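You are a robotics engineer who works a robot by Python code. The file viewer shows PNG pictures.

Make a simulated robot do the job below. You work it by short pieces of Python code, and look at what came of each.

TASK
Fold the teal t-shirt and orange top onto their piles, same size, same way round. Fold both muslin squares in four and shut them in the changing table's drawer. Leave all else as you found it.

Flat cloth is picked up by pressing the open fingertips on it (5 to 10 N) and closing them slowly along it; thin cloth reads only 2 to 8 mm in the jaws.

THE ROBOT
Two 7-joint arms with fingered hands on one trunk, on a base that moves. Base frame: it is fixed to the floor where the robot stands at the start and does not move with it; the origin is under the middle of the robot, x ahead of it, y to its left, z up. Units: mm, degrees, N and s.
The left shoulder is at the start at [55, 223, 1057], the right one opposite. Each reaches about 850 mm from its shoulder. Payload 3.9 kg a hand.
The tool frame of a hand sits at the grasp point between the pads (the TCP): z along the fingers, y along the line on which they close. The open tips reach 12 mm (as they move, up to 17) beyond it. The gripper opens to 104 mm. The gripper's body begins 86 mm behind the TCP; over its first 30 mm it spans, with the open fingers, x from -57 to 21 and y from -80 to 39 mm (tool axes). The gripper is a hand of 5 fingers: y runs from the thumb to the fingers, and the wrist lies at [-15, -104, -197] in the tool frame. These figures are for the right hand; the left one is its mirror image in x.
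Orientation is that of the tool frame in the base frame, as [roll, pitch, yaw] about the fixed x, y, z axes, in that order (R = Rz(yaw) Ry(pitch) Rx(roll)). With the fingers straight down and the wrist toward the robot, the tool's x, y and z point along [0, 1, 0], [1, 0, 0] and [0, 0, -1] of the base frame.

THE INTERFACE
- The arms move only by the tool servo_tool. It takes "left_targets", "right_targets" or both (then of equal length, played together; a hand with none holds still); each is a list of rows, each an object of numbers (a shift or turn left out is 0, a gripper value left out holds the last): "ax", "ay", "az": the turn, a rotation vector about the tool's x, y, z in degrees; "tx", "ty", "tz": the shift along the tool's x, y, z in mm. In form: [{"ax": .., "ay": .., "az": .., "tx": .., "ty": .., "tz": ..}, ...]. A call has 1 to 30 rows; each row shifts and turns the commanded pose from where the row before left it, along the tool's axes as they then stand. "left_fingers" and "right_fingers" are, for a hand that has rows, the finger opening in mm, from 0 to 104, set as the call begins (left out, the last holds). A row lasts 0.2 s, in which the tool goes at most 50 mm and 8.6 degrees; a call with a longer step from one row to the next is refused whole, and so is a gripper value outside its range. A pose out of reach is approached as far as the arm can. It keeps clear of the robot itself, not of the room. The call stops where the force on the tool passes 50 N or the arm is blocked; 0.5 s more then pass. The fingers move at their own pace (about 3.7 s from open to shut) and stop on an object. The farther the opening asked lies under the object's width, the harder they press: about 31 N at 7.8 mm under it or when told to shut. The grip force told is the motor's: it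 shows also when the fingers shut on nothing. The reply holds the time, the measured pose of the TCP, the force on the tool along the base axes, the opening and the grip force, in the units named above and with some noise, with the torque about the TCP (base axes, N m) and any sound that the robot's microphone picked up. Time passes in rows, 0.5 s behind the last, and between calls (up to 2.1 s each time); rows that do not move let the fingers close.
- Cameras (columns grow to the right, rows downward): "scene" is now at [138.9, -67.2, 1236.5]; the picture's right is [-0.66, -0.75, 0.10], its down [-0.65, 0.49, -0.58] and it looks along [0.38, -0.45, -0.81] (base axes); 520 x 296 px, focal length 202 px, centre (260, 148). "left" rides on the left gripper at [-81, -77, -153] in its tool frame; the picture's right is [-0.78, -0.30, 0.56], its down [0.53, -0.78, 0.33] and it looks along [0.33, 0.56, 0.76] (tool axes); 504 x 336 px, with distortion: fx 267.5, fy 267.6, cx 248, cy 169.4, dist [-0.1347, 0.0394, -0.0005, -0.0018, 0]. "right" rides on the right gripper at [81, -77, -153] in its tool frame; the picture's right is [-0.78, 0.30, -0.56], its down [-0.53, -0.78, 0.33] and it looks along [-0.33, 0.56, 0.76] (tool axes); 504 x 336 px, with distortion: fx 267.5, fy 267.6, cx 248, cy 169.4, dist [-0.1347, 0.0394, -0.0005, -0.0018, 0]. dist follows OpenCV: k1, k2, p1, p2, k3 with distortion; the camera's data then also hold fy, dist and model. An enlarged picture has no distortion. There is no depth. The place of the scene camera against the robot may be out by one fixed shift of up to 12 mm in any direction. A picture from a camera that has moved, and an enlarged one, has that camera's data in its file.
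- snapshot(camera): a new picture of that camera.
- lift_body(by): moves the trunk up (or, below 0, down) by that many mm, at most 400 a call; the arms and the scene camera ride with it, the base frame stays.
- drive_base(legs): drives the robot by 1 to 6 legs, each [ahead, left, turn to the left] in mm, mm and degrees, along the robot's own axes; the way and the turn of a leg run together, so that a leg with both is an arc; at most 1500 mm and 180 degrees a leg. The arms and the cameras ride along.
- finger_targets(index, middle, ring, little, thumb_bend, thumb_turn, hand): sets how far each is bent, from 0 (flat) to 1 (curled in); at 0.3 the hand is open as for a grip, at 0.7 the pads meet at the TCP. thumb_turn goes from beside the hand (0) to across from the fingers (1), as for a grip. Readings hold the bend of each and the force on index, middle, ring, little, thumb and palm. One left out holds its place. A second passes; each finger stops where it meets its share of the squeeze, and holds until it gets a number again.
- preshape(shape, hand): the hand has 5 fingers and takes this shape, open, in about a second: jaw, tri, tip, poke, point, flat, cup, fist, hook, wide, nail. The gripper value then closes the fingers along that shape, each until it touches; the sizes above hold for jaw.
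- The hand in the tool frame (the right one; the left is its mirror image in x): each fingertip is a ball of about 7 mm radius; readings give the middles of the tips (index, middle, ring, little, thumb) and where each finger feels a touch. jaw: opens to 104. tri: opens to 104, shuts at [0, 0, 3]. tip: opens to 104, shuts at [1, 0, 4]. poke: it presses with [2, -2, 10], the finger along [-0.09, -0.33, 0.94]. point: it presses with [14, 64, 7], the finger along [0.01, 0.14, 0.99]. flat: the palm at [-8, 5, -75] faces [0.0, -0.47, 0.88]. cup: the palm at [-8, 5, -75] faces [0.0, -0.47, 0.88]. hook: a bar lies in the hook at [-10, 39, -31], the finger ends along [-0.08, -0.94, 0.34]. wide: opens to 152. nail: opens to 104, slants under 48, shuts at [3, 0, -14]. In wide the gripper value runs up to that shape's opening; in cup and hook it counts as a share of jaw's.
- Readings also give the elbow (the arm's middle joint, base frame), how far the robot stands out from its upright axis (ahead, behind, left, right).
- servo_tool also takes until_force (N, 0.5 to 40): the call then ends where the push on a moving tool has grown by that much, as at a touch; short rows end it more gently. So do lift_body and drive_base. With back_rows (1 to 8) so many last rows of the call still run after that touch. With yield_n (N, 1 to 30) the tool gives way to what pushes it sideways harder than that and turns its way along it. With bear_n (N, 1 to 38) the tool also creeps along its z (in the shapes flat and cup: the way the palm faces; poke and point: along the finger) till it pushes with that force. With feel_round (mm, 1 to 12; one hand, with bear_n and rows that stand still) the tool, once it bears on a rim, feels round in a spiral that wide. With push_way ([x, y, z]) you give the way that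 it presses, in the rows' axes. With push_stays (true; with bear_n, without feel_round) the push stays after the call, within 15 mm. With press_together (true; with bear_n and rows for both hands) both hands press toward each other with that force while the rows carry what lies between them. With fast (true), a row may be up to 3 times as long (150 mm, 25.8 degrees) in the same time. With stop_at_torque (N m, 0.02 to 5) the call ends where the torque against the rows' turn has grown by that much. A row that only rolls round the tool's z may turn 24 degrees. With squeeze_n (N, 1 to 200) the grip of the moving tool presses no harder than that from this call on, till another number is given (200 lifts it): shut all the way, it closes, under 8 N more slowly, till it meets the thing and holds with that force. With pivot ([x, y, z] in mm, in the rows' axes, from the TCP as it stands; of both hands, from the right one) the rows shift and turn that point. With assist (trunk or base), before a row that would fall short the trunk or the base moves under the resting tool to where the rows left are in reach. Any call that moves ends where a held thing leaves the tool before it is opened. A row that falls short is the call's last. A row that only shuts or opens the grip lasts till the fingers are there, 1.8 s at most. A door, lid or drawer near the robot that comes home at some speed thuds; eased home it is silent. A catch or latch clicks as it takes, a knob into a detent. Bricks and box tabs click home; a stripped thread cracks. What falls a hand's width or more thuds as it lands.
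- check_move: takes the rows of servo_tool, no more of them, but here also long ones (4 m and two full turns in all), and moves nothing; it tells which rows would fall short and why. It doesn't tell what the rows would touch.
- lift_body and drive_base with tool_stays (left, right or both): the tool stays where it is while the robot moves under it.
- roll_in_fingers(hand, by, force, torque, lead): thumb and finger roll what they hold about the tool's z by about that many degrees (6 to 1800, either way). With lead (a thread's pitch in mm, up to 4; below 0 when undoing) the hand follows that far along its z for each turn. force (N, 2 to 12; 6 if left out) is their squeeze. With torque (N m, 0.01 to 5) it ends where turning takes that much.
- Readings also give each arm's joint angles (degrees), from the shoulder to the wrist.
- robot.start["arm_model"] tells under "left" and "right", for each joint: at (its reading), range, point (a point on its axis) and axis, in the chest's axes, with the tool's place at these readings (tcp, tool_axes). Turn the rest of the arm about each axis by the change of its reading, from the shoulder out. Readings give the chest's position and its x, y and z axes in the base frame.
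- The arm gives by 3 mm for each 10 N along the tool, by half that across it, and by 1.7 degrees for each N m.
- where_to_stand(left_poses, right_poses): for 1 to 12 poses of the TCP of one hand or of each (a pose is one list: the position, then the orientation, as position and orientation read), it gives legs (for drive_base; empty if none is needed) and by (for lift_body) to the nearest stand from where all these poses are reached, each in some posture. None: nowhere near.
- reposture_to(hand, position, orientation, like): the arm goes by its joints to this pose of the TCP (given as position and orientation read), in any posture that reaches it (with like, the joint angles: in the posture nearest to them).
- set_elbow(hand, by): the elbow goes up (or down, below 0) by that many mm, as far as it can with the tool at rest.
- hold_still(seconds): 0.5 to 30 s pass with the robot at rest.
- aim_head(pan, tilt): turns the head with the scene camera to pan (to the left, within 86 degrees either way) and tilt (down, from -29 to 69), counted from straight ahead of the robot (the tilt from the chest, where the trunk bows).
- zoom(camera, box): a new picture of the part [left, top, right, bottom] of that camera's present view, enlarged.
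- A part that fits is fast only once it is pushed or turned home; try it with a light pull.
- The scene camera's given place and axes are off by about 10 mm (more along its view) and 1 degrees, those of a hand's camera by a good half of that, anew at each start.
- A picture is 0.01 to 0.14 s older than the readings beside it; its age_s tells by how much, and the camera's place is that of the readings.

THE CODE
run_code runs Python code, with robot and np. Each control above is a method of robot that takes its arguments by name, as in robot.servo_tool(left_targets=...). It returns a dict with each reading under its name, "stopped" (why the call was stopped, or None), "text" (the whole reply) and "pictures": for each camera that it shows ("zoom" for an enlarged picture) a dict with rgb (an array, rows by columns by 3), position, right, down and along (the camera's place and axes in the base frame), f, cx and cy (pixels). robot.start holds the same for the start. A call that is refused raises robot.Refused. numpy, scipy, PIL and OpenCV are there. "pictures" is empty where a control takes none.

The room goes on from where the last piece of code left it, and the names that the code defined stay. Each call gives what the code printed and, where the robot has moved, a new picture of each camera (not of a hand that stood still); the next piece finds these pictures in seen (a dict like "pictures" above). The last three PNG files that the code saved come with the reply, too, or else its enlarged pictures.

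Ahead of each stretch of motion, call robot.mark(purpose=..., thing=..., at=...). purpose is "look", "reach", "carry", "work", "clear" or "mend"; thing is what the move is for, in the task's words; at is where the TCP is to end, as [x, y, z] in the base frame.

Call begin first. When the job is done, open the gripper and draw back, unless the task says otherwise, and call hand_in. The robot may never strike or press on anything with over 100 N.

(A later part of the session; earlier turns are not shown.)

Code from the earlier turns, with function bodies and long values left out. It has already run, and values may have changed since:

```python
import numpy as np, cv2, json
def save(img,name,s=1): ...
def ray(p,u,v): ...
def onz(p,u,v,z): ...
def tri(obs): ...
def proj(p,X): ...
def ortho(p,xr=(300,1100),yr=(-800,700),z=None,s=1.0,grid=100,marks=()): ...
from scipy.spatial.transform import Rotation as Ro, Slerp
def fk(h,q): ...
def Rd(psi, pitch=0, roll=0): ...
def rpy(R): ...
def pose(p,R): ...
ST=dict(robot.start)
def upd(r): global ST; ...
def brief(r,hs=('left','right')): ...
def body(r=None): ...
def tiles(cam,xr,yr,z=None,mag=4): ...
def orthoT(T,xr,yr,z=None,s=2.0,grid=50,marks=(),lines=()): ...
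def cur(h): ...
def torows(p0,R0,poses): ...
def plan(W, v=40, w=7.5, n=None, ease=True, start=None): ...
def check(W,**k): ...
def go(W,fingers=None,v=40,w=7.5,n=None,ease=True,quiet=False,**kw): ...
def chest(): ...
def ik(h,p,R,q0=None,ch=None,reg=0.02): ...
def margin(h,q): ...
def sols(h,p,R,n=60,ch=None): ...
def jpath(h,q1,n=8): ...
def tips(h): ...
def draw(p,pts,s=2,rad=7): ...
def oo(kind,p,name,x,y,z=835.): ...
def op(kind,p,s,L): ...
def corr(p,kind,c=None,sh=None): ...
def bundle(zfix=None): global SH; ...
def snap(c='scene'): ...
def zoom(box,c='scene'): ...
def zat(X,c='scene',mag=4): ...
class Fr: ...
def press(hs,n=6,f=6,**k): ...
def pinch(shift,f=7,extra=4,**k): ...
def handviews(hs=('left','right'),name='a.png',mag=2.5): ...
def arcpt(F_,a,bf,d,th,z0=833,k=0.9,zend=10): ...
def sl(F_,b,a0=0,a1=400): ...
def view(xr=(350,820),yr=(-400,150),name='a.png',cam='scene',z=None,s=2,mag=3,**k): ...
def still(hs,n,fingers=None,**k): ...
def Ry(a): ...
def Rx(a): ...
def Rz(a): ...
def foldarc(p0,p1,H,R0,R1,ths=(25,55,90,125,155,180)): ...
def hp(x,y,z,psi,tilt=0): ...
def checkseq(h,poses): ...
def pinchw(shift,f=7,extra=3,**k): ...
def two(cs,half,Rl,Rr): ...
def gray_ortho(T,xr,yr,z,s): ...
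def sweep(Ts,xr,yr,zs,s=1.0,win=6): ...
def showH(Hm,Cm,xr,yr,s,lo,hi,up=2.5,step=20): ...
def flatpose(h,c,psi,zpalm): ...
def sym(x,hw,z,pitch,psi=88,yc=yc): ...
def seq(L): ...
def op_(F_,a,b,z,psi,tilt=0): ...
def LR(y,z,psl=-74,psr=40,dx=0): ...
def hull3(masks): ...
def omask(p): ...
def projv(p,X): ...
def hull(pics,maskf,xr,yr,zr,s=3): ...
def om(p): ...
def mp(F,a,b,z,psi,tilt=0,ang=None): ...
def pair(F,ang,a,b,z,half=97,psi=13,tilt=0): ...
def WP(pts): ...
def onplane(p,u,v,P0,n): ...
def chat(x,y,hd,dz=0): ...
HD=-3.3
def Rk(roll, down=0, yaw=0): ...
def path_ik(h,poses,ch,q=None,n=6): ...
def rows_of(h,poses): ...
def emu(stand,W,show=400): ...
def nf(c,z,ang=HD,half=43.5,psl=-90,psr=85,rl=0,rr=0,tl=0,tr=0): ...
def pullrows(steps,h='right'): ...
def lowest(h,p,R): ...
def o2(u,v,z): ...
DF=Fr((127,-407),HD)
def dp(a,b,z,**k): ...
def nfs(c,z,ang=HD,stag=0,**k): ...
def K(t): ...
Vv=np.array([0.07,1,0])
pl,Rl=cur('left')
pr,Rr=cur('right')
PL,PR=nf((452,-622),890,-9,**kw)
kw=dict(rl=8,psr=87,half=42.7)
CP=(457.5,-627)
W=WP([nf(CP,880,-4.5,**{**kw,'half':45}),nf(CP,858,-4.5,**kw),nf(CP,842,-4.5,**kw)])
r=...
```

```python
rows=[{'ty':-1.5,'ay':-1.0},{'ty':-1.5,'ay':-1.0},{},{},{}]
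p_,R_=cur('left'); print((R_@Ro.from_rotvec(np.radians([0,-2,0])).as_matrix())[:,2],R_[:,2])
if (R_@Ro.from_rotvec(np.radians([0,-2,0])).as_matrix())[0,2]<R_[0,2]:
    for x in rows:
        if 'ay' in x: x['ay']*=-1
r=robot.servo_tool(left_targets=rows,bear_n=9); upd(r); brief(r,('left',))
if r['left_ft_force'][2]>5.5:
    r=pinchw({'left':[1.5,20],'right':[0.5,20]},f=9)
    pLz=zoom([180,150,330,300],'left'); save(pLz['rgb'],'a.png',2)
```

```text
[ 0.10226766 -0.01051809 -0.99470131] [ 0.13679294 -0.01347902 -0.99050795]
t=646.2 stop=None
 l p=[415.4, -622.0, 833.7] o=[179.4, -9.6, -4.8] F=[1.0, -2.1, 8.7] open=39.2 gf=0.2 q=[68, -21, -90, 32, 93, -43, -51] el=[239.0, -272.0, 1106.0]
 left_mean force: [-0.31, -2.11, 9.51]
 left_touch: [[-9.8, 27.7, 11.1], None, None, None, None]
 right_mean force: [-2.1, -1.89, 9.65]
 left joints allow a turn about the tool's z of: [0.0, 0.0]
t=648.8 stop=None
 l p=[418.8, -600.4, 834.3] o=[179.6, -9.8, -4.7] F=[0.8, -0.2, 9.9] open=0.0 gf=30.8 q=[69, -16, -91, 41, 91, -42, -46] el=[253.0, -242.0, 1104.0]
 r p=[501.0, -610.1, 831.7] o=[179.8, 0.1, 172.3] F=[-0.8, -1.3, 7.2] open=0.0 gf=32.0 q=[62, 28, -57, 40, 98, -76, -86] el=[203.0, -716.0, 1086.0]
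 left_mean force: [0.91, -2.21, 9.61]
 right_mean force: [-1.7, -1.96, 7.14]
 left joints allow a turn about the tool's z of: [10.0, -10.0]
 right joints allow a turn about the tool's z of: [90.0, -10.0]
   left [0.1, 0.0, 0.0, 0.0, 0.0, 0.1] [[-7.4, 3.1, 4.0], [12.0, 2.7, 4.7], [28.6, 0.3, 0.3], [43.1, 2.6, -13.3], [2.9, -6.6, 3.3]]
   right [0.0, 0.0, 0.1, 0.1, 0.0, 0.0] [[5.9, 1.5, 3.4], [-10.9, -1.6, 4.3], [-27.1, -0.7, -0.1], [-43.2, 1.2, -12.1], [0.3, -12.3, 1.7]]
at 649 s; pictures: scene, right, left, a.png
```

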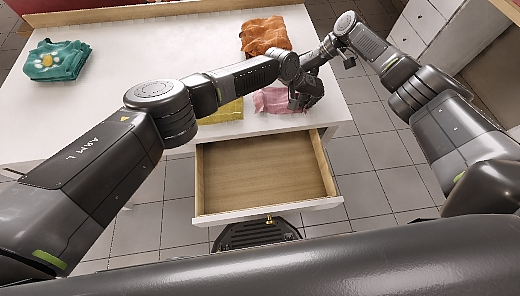

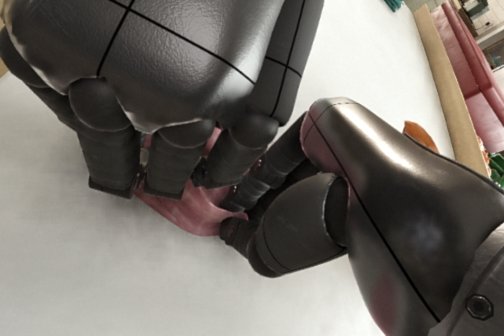

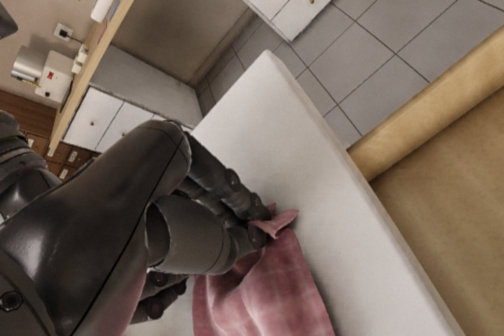

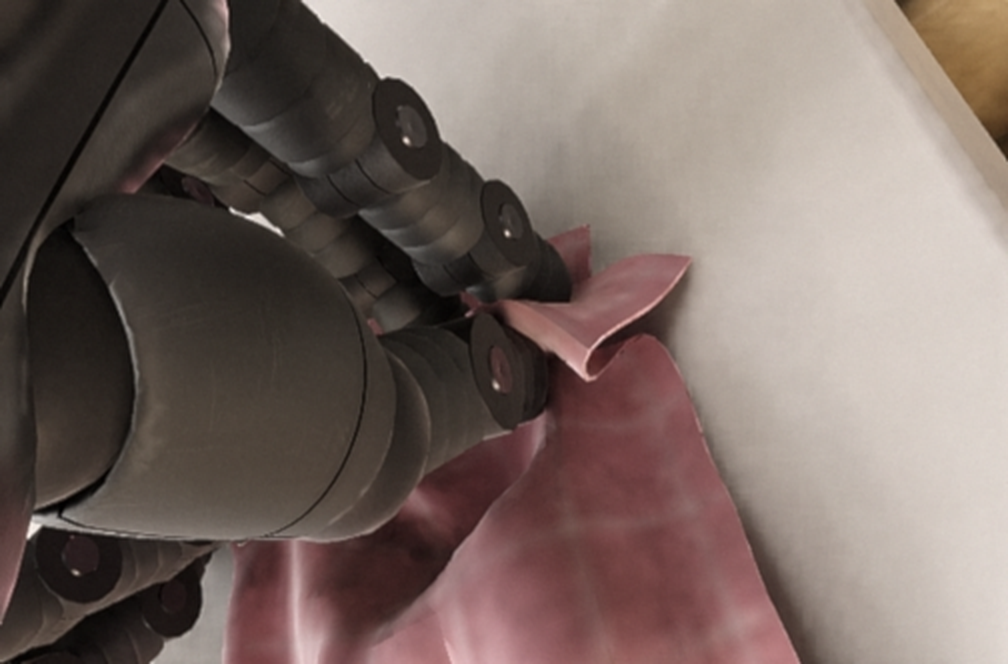

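```python
robot.mark(purpose='carry',thing='pink muslin square',at=[236,-360,712])
kw=dict(rl=9.5,psr=87,half=41)
W=WP([nf((460,-604),846,-5.5,**kw),nf((460,-598),874,-5,**kw)])
r=go(W,v=9)
print(r['left_fingertips'],r['right_fingertips'])
handviews(['left','right'],'b.png',1.8)
pS=zat([440,-570,850],'scene',4); save(pS['rgb'],'a.png',2)
```

```text
t=651.2 stop=None
 l p=[417.9, -594.3, 868.6] o=[-179.6, -9.4, -5.0] F=[0.9, -1.4, 0.6] open=0.0 gf=14.4 q=[73, -12, -91, 49, 89, -45, -39] el=[267.0, -225.0, 1123.0]
 r p=[500.6, -602.1, 869.3] o=[-179.9, 0.0, 172.2] F=[-1.6, -0.3, -0.9] open=0.0 gf=31.1 q=[63, 30, -57, 48, 97, -78, -79] el=[198.0, -731.0, 1095.0]
 left joints allow a turn about the tool's z of: [20.0, -10.0]
 right joints allow a turn about the tool's z of: [90.0, -20.0]
[[-7.7, 1.8, 3.8], [11.0, 3.6, 6.2], [28.0, -0.3, 1.2], [43.1, 2.6, -13.3], [3.4, -6.1, 2.5]] [[5.9, 1.5, 3.4], [-10.9, -1.6, 4.3], [-27.1, -0.7, -0.1], [-43.2, 1.2, -12.1], [0.2, -11.0, 2.1]]
at 652 s; pictures: scene, right, left, b.png, a.png
```

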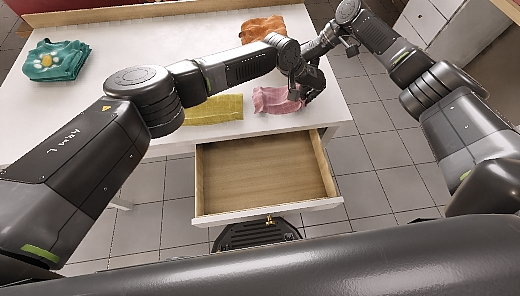

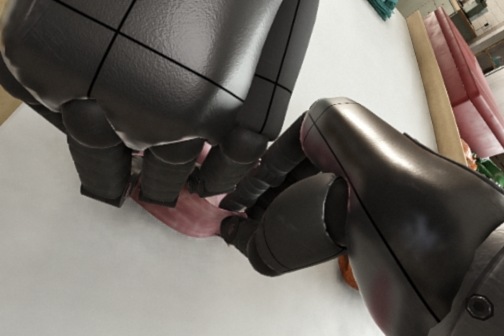

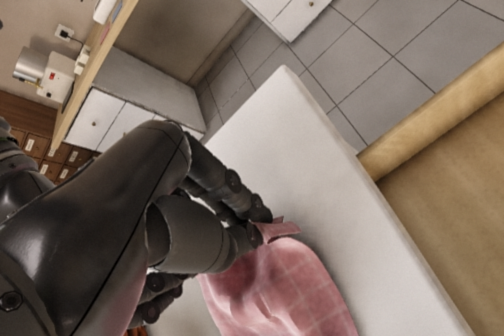

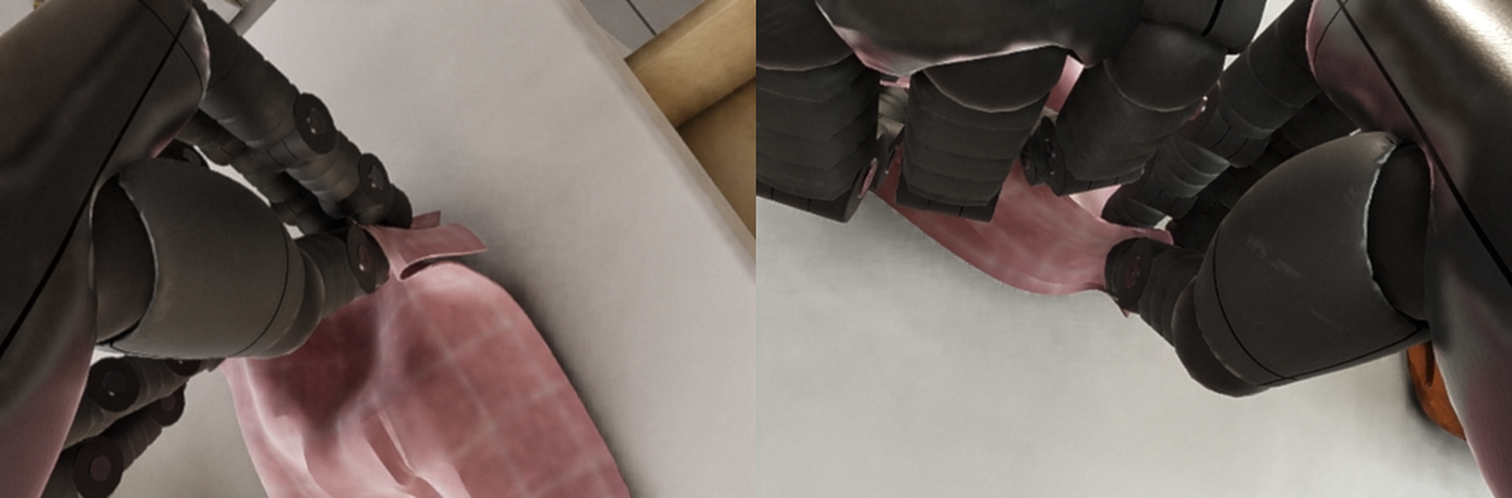

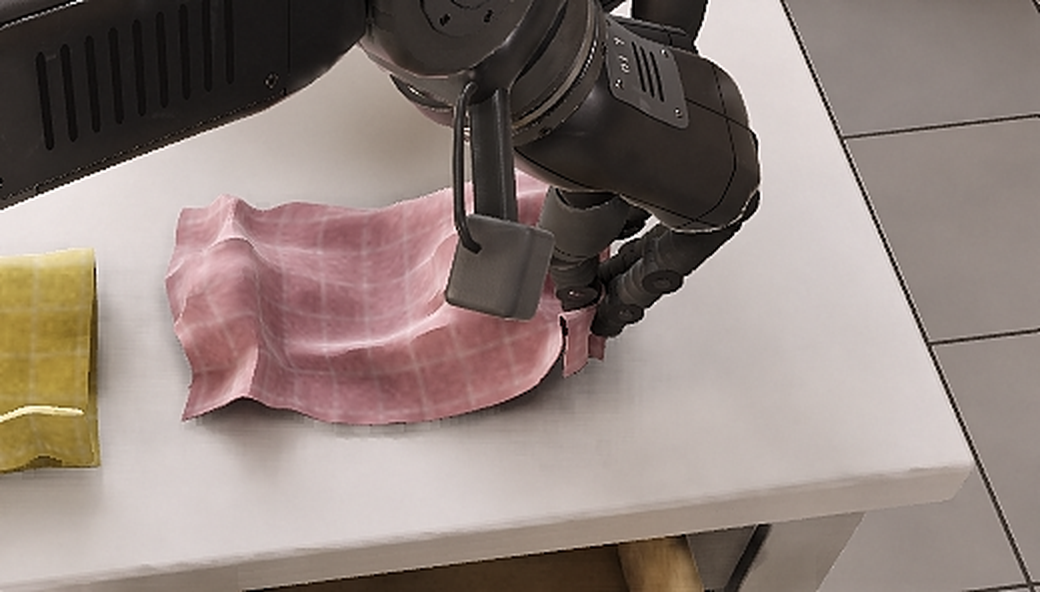

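```python
W=WP([nf((460,-585),930,-4.5,**kw)])
r=go(W,v=12); print(r['left_fingertips'])
pS=zat([440,-570,880],'scene',3.5); save(pS['rgb'],'a.png',2)
pLz=zoom([180,150,400,320],'left'); save(pLz['rgb'],'b.png',2)
```

```text
t=654.3 stop=None
 l p=[418.8, -581.6, 929.5] o=[179.9, -9.4, -4.4] F=[0.5, -0.8, 0.4] open=0.0 gf=13.6 q=[79, -7, -90, 59, 90, -48, -32] el=[285.0, -198.0, 1156.0]
 r p=[500.4, -588.7, 929.7] o=[-179.8, 0.0, 172.3] F=[-1.1, -0.8, -0.4] open=0.0 gf=31.4 q=[67, 32, -56, 56, 96, -82, -71] el=[200.0, -741.0, 1114.0]
 left joints allow a turn about the tool's z of: [30.0, -100.0]
 right joints allow a turn about the tool's z of: [90.0, -30.0]
[[-7.7, 1.8, 3.8], [11.0, 3.6, 6.2], [28.5, 0.1, 0.6], [43.1, 2.6, -13.3], [3.4, -6.1, 2.5]]
at 654 s; pictures: scene, right, left, a.png, b.png
```

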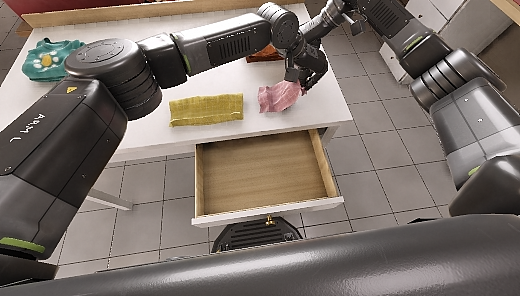

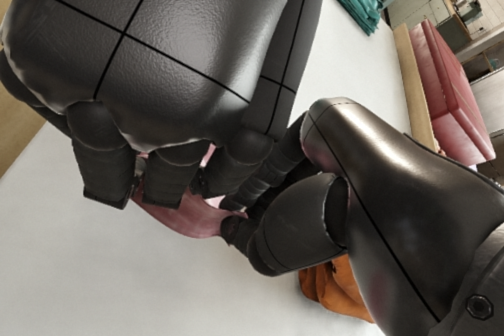

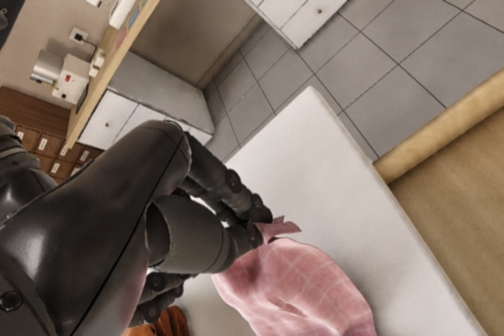

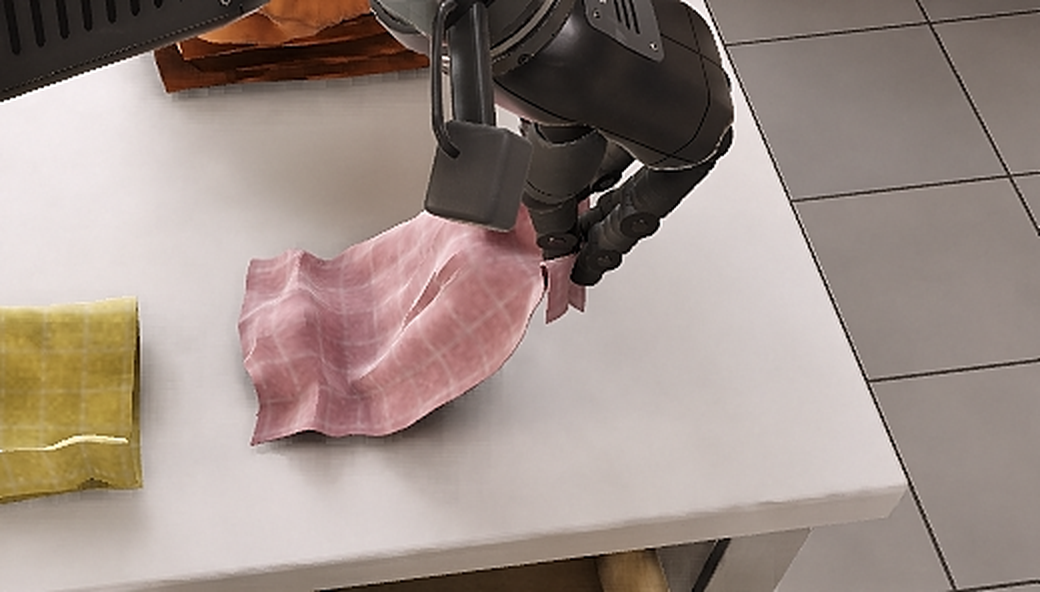

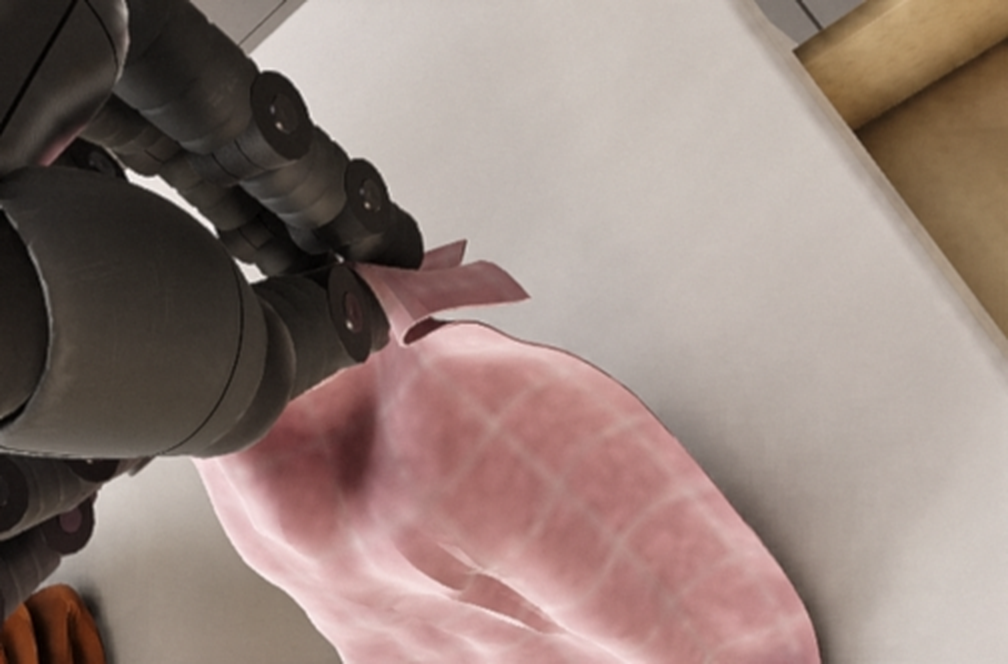

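```python
W=WP([nf((456,-570),1000,-4.5,**kw),nf((440,-550),1068,-4,**kw)])
r=go(W,v=18); print(r['left_fingertips'])
pS=zat([430,-545,930],'scene',3.2); save(pS['rgb'],'a.png',2)
pLz=zoom([200,170,420,320],'left'); save(pLz['rgb'],'b.png',2)
```

```text
t=656.8 stop=None
 l p=[398.5, -546.9, 1068.3] o=[179.9, -10.0, -3.9] F=[0.5, -0.8, 0.6] open=0.0 gf=14.0 q=[93, 1, -84, 75, 93, -58, -20] el=[299.0, -150.0, 1235.0]
 r p=[480.2, -553.0, 1068.7] o=[179.5, 0.1, 173.2] F=[-0.8, -0.4, -0.1] open=0.0 gf=30.9 q=[77, 34, -54, 68, 100, -90, -55] el=[209.0, -751.0, 1167.0]
 left joints allow a turn about the tool's z of: [50.0, -120.0]
 right joints allow a turn about the tool's z of: [90.0, -50.0]
[[-7.7, 1.8, 3.8], [11.0, 3.6, 6.2], [28.5, 0.1, 0.6], [43.1, 2.6, -13.3], [3.4, -6.1, 2.5]]
at 657 s; pictures: scene, right, left, a.png, b.png
```

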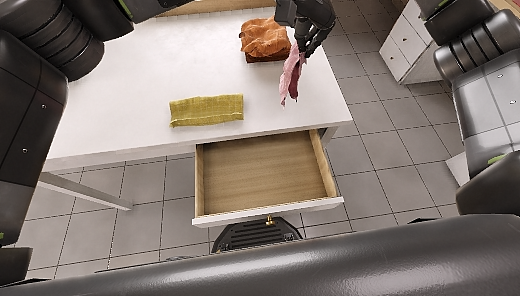

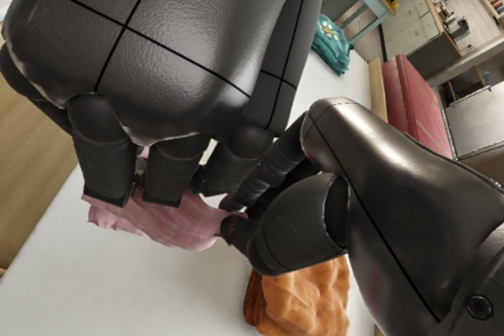

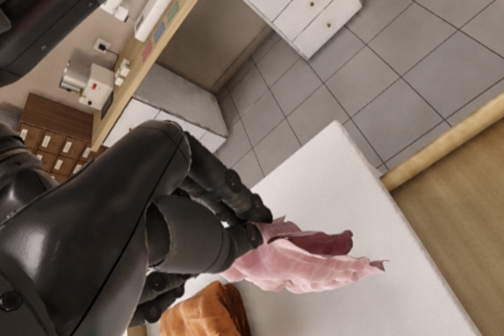

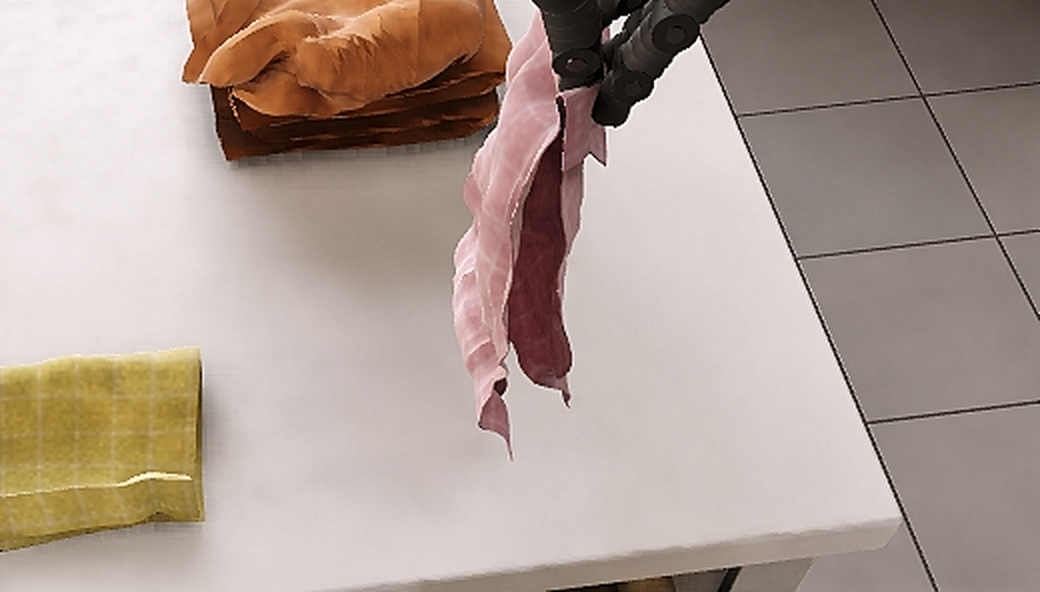

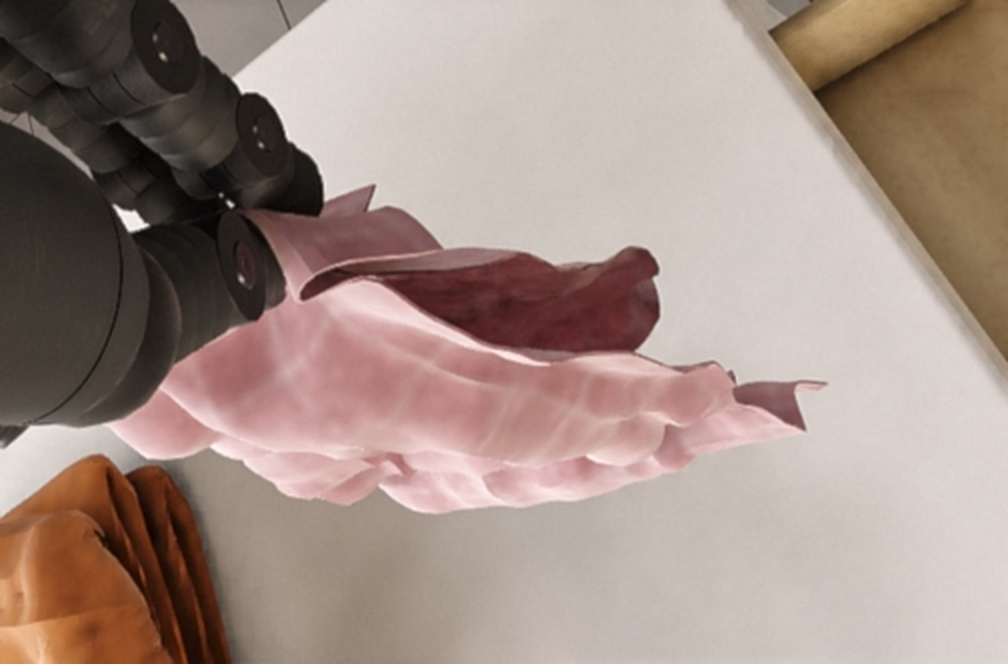

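```python
print('top',tri([(pS,256,230),(pLz,413,192)]))
for u,v in [(328,135),(330,155),(320,124),(318,175)]: print('bot',u,v,tri([(pS,284.5,203),(pLz,u,v)]))
pR=snap('right'); pRz=zoom([70,160,250,280],'right'); save(pRz['rgb'],'a.png',2)
pS2=zat([410,-540,880],'scene',6); save(pS2['rgb'],'b.png',2)
```

```text
top (array([ 369.4, -515.9,  896. ]), [12.8, 12.8])
bot 328 135 (array([ 395.9, -557.8,  888.8]), [7.6, 7.6])
bot 330 155 (array([ 398.9, -553.1,  888.3]), [13.0, 13.0])
bot 320 124 (array([ 399.4, -563.6,  883. ]), [4.0, 4.0])
bot 318 175 (array([ 412.9, -554.5,  874.6]), [18.2, 18.2])
at 659 s; pictures: a.png, b.png
```

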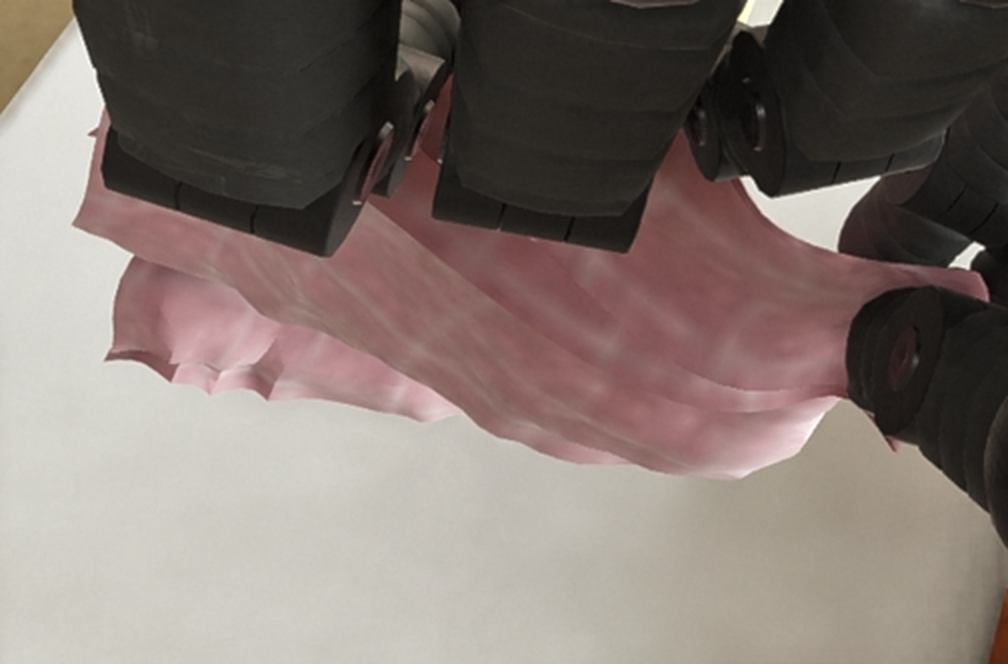

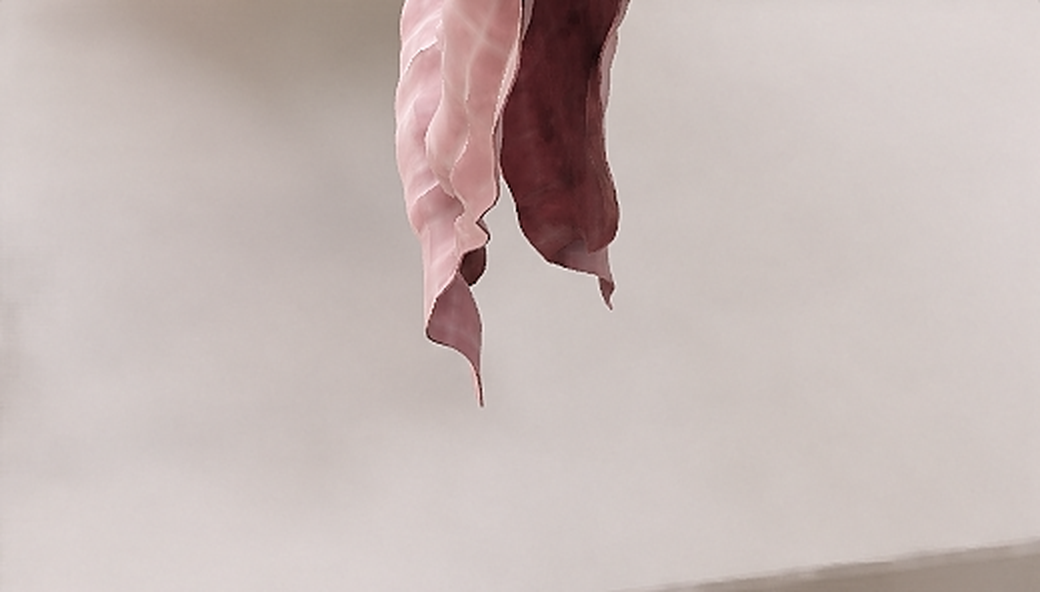

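```python
pS=zat([410,-540,880],'scene',6); save(pS['rgb'],'a.png',2)
pLz=zoom([280,200,400,300],'left'); save(pLz['rgb'],'b.png',2); print(pLz['rgb'].shape)
```

```text
(332, 504, 3)
at 659 s; pictures: a.png, b.png
```

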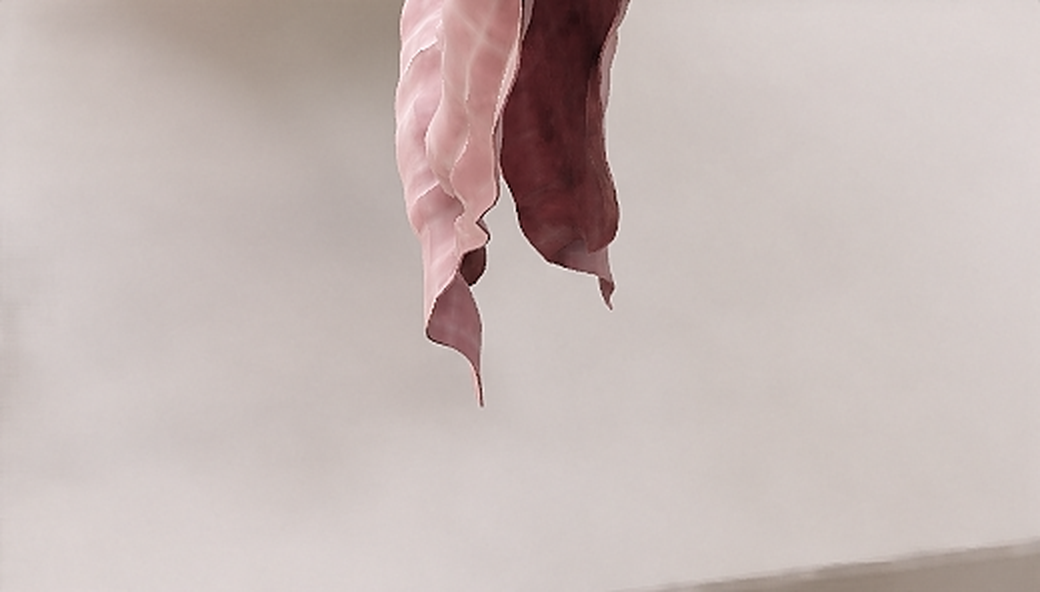

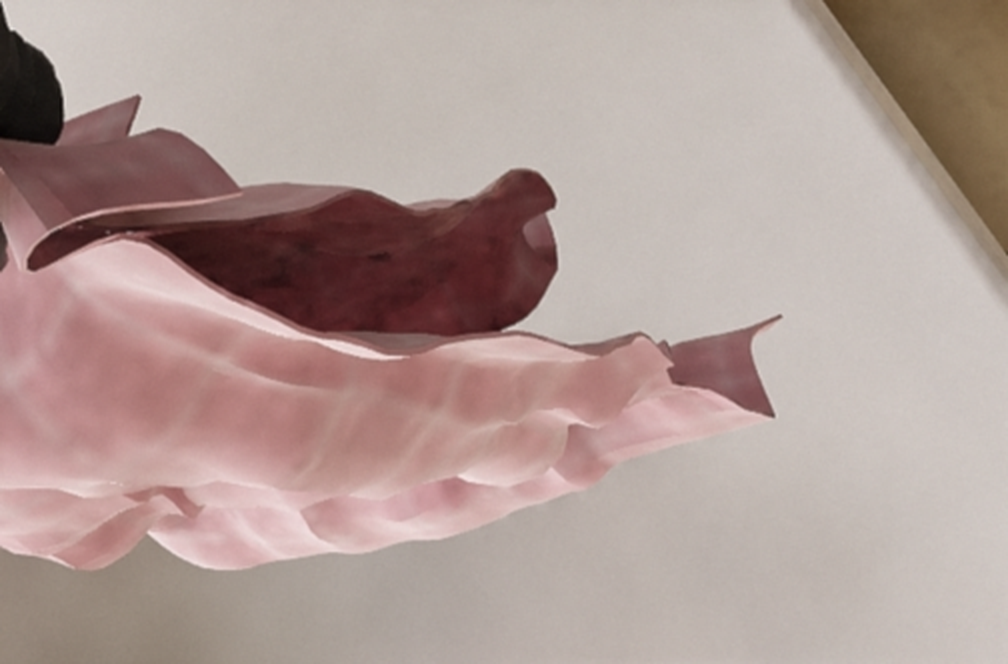

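```python
S_={'tip':(241.5,203),'kink':(213,167),'btip':(305.5,154),'bkink':(296,125)}
L_={'a':(390.5,158),'b':(386.5,208),'c':(277,104),'d':(265,86),'e':(277,135),'f':(333,172)}
for s in S_:
    print(s,[(l,np.round(tri([(pS,*S_[s]),(pLz,*L_[l])])[0]).tolist(),tri([(pS,*S_[s]),(pLz,*L_[l])])[1][0]) for l in L_ if tri([(pS,*S_[s]),(pLz,*L_[l])])[1][0]<6])
```

```text
tip [('a', [374.0, -519.0, 885.0], 0.5), ('f', [409.0, -534.0, 836.0], 1.1)]
kink [('b', [378.0, -503.0, 914.0], 0.3)]
btip [('c', [398.0, -557.0, 885.0], 2.9), ('d', [399.0, -562.0, 882.0], 1.1)]
bkink [('c', [386.0, -545.0, 924.0], 0.9), ('d', [387.0, -549.0, 923.0], 2.6), ('e', [393.0, -543.0, 917.0], 5.7)]
at 659 s; pictures: none, as the robot has not moved
```

```python
def dp(a,b,z,**k):
    k2=dict(kw); k2.update(k); return nf(DF(a,b,z)[:2],z,HD,**k2)
W=WP([nf((340,-530),1062,-4,**kw),dp(125,-108,1035),dp(108,-105,960),dp(108,-103,918)])
r=check(W,v=26); print(r['text'][:100])
if 'every row' in r['text']:
    r=go(W,v=26,quiet=True)
    robot.mark(purpose='work',thing='pink muslin square',at=[236,-360,712])
    W2=WP([dp(108,-92,895),dp(108,-58,862),dp(108,-10,828),dp(108,55,800),dp(108,115,786),dp(108,160,783)])
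    r=check(W2,v=14); print(r['text'][:100])
    if 'every row' in r['text']:
        r=go(W2,v=14)
        pS=zat(DF(105,60,720),'scene',3.2); save(pS['rgb'],'a.png',2)
        view((110,380),(-480,-180),name='b.png',cam='scene',z=702,s=2.8,mag=4)
        view((110,380),(-480,-180),name='c.png',cam='left',z=702,s=2.8,mag=2)
```

```text
15 rows: every row is in reach
left fingertips at the last pose, as now bent (base frame): [[180.0, -515.0, 914.0], [199.0, -518.0, 915.0], [215.0, -515.0, 924.0], [228.0, -517.0, 939.0], [192.0, -507.0, 917.0]]
right fingertips at the last pose, as now bent (base frame): [[264.0, -517.0, 914.0], [281.0, -521.0, 914.0], [297.0, -521.0, 918.0], [313.0, -522.0, 930.0], [269.0, -529.0, 916.0]]
every row is in reach
left fingertips at the last pose, as now bent (base frame): [[180.0, -515.0, 9
27 rows: every row is in reach
left fingertips at the last pose, as now bent (base frame): [[197.0, -253.0, 778.0], [215.0, -256.0, 779.0], [231.0, -253.0, 788.0], [244.0, -256.0, 803.0], [208.0, -245.0, 781.0]]
right fingertips at the last pose, as now bent (base frame): [[279.0, -255.0, 778.0], [296.0, -259.0, 778.0], [312.0, -259.0, 782.0], [328.0, -260.0, 794.0], [284.0, -267.0, 780.0]]
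every row is in reach
left fingertips at the last pose, as now bent (base frame): [[197.0, -253.0, 7
t=668.5 stop=None
 l p=[204.0, -251.6, 783.5] o=[-179.9, -9.6, -3.4] F=[0.1, -1.1, 0.5] open=0.0 gf=14.1 q=[76, 49, -129, 125, 24, -24, 18] el=[203.0, 105.0, 1150.0]
 r p=[285.0, -256.5, 781.4] o=[-179.8, 0.0, 173.7] F=[-0.9, -0.7, -0.5] open=0.0 gf=31.1 q=[42, 14, -74, 93, 55, -57, -20] el=[158.0, -636.0, 982.0]
 left joints allow a turn about the tool's z of: [20.0, -150.0]
 right joints allow a turn about the tool's z of: [90.0, -110.0]
at 669 s; pictures: scene, right, left, a.png, b.png, c.png
```

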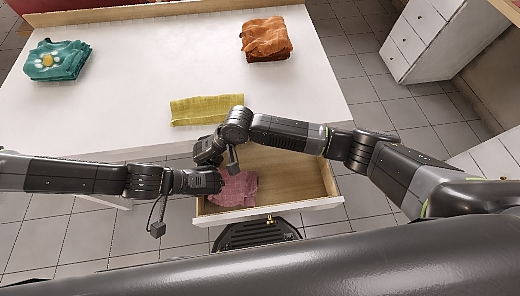

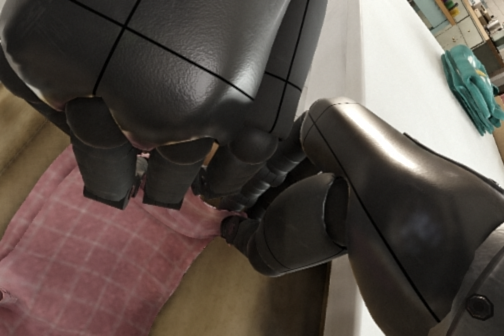

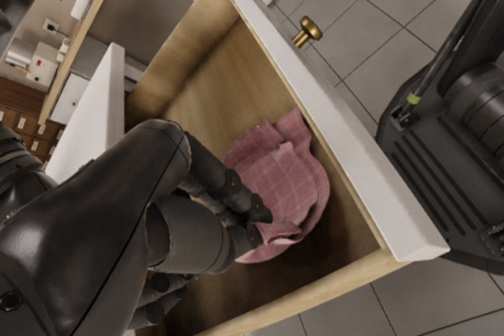

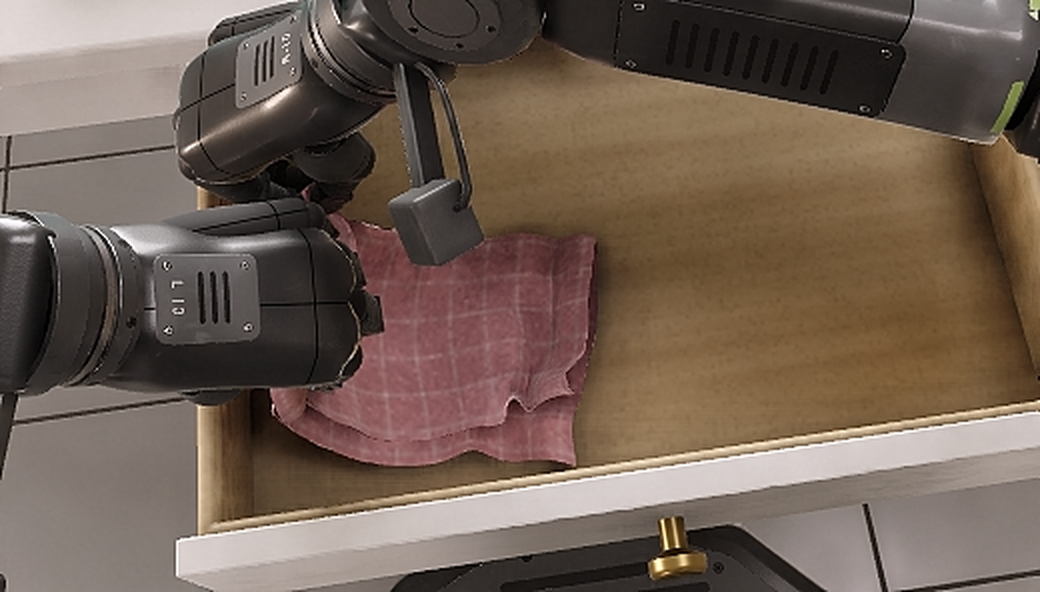

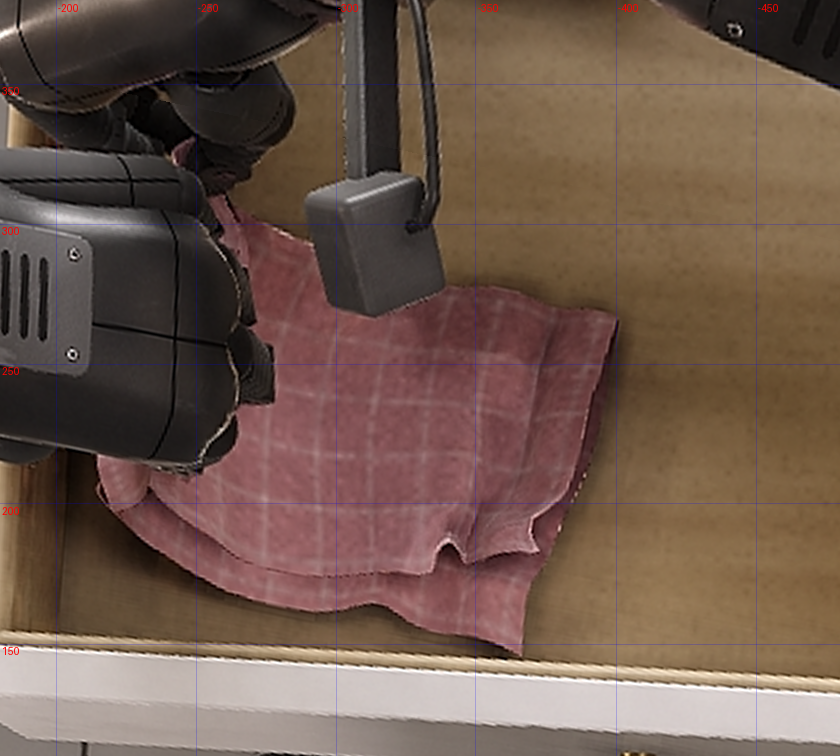

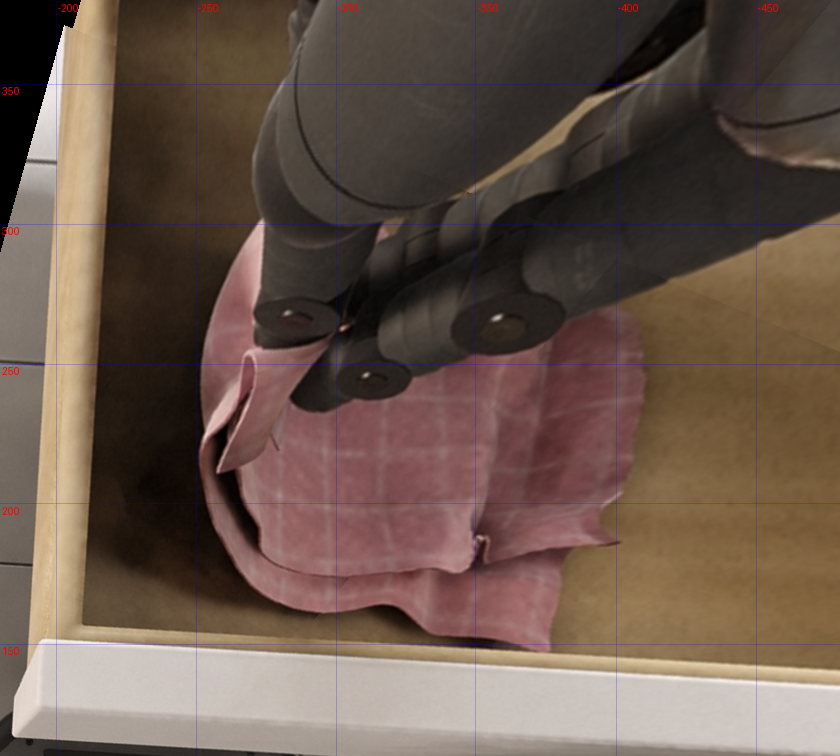

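```python
def T_(t): return {**kw,'tl':t,'tr':-t}
W=WP([nf((243,-277),779,-5,**T_(3)),nf((238,-312),763,-8,**T_(7)),nf((231,-345),743,-11,**T_(10)),nf((228.5,-357),731,-13,**T_(10)),nf((229.5,-352),723,-13,**T_(5)),nf((230.5,-347),718,-13,**T_(0))])
r=check(W,v=11); print(r['text'][:100])
if 'every row' in r['text']:
    r=go(W,v=11)
    pS=zat(DF(105,60,720),'scene',3.2); save(pS['rgb'],'a.png',2)
    view((110,380),(-480,-180),name='c.png',cam='left',z=705,s=2.8,mag=2)
    handviews(['left','right'],'b.png',1.3)
```

```text
16 rows: every row is in reach
left fingertips at the last pose, as now bent (base frame): [[183.0, -338.0, 713.0], [201.0, -344.0, 714.0], [217.0, -344.0, 722.0], [229.0, -349.0, 738.0], [195.0, -333.0, 715.0]]
right fingertips at the last pose, as now bent (base frame): [[265.0, -353.0, 714.0], [281.0, -360.0, 714.0], [297.0, -364.0, 718.0], [312.0, -367.0, 730.0], [268.0, -367.0, 716.0]]
every row is in reach
left fingertips at the last pose, as now bent (base frame): [[183.0, -338.0, 7
t=673.1 stop=None
 l p=[190.6, -338.4, 718.5] o=[179.8, -9.5, -13.0] F=[0.0, -1.2, 2.4] open=0.0 gf=14.0 q=[66, 29, -126, 110, 24, -22, 17] el=[244.0, 12.0, 1090.0]
 r p=[271.0, -355.8, 718.7] o=[-179.7, 0.0, 164.2] F=[-1.0, -0.8, -0.5] open=0.0 gf=31.1 q=[33, 29, -73, 97, 50, -47, -18] el=[100.0, -713.0, 974.0]
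 left joints allow a turn about the tool's z of: [20.0, -130.0]
 right joints allow a turn about the tool's z of: [90.0, -180.0]
at 673 s; pictures: scene, right, left, a.png, c.png, b.png
```

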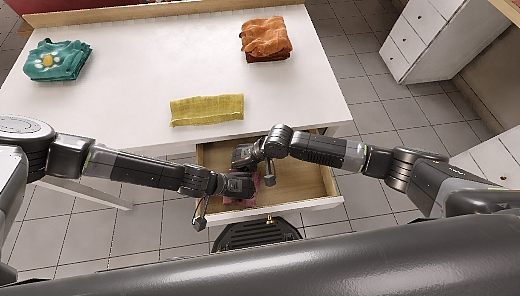

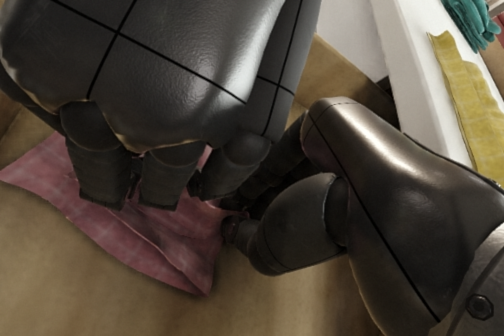

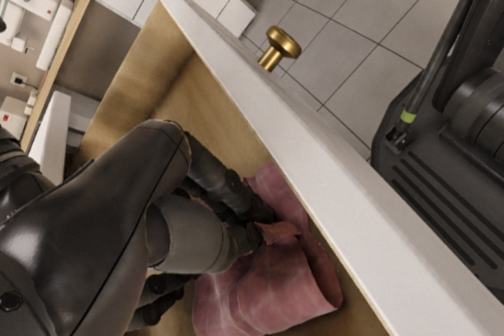

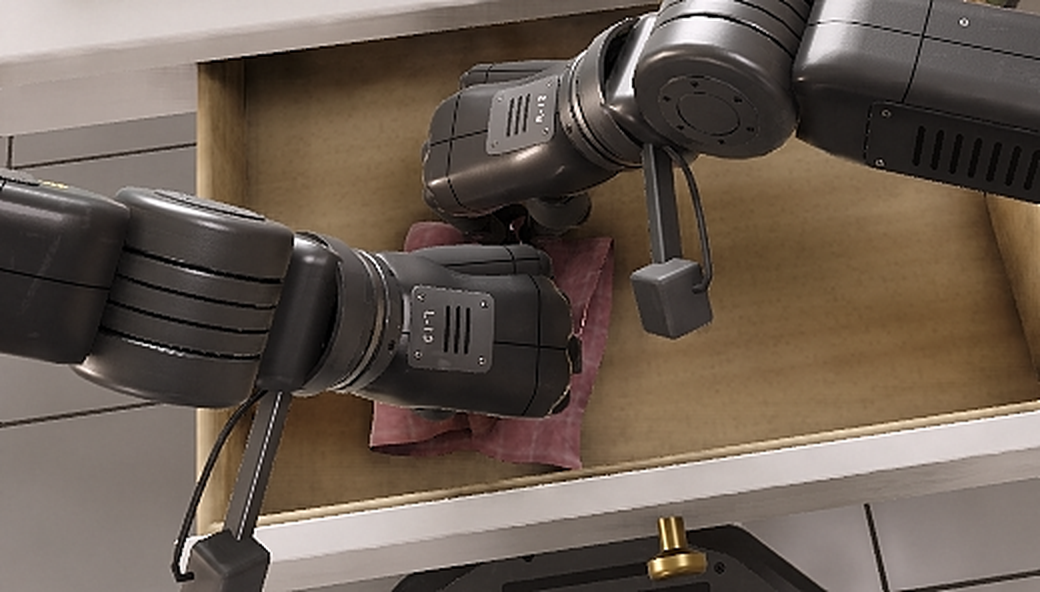

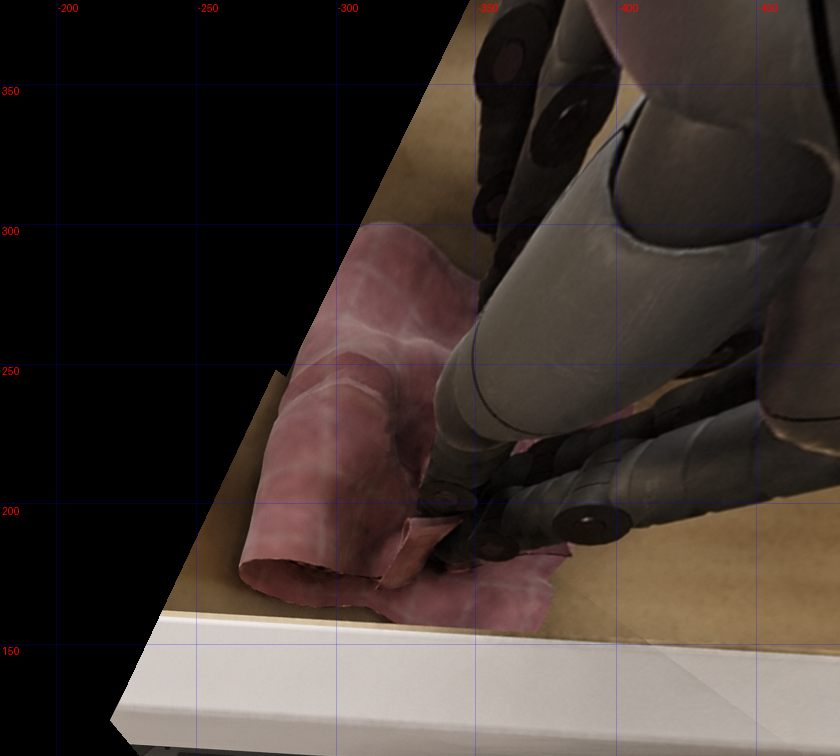

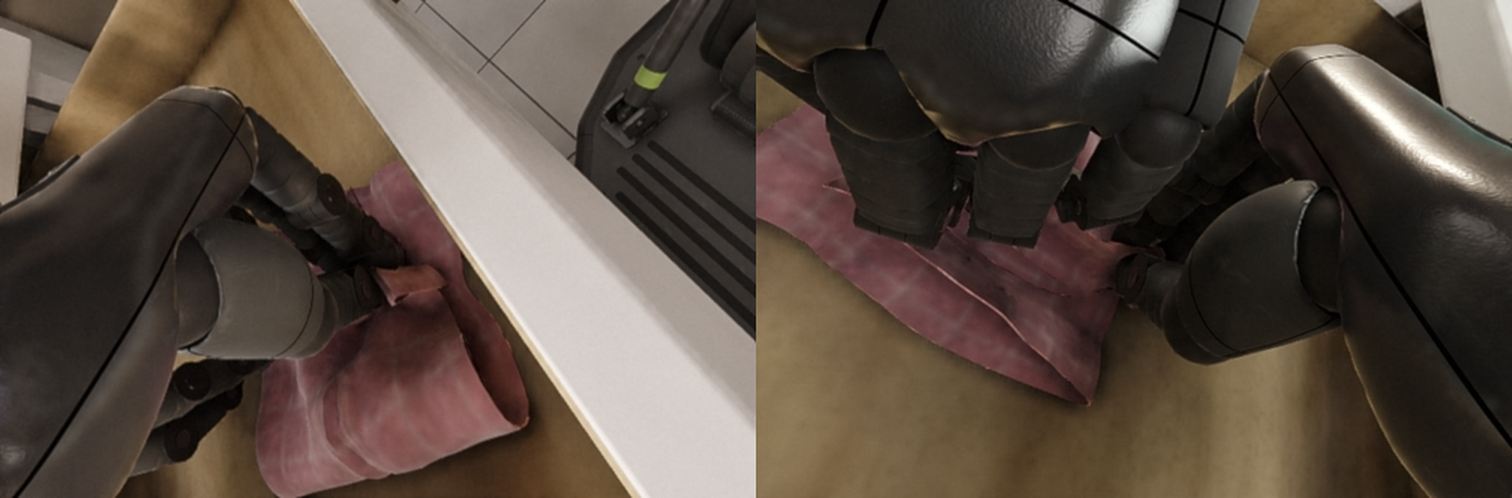

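```python
print(kw)
for h in ['left','right']:
    print(h, cur(h))
```

```text
{'rl': 9.5, 'psr': 87, 'half': 41}
left (array([ 190.6, -338.4,  718.5]), array([[ 0.96100717, -0.22551104,  0.16003124],
       [-0.22186599, -0.97423453, -0.04052859],
       [ 0.16504761,  0.00344278, -0.98627959]]))
right (array([ 271. , -355.8,  718.7]), array([[-0.96221799,  0.27227651, -0.00142565],
       [ 0.27228025,  0.9622048 , -0.00503814],
       [ 0.        , -0.00523596, -0.99998629]]))
at 673 s; pictures: none, as the robot has not moved
```

```python
for h in ['left','right']:
    print(h, ST[h+'_opening'], ST[h+'_grip_force'], ST[h+'_fingertips'], ST[h+'_ft_force'])
handviews(name='a.png',mag=2)
s=snap('scene'); save(s['rgb'],'b.png',2)
```

```text
left 0.0 14.0 [[-7.7, 1.8, 3.8], [11.0, 3.6, 6.2], [28.5, 0.1, 0.6], [43.1, 2.6, -13.3], [3.4, -6.1, 2.5]] [0.0, -1.2, 2.4]
right 0.0 31.1 [[5.9, 1.5, 3.4], [-10.9, -1.6, 4.3], [-27.1, -0.7, -0.1], [-43.2, 1.2, -12.1], [-0.2, -9.9, 1.1]] [-1.0, -0.8, -0.5]
at 673 s; pictures: a.png, b.png
```

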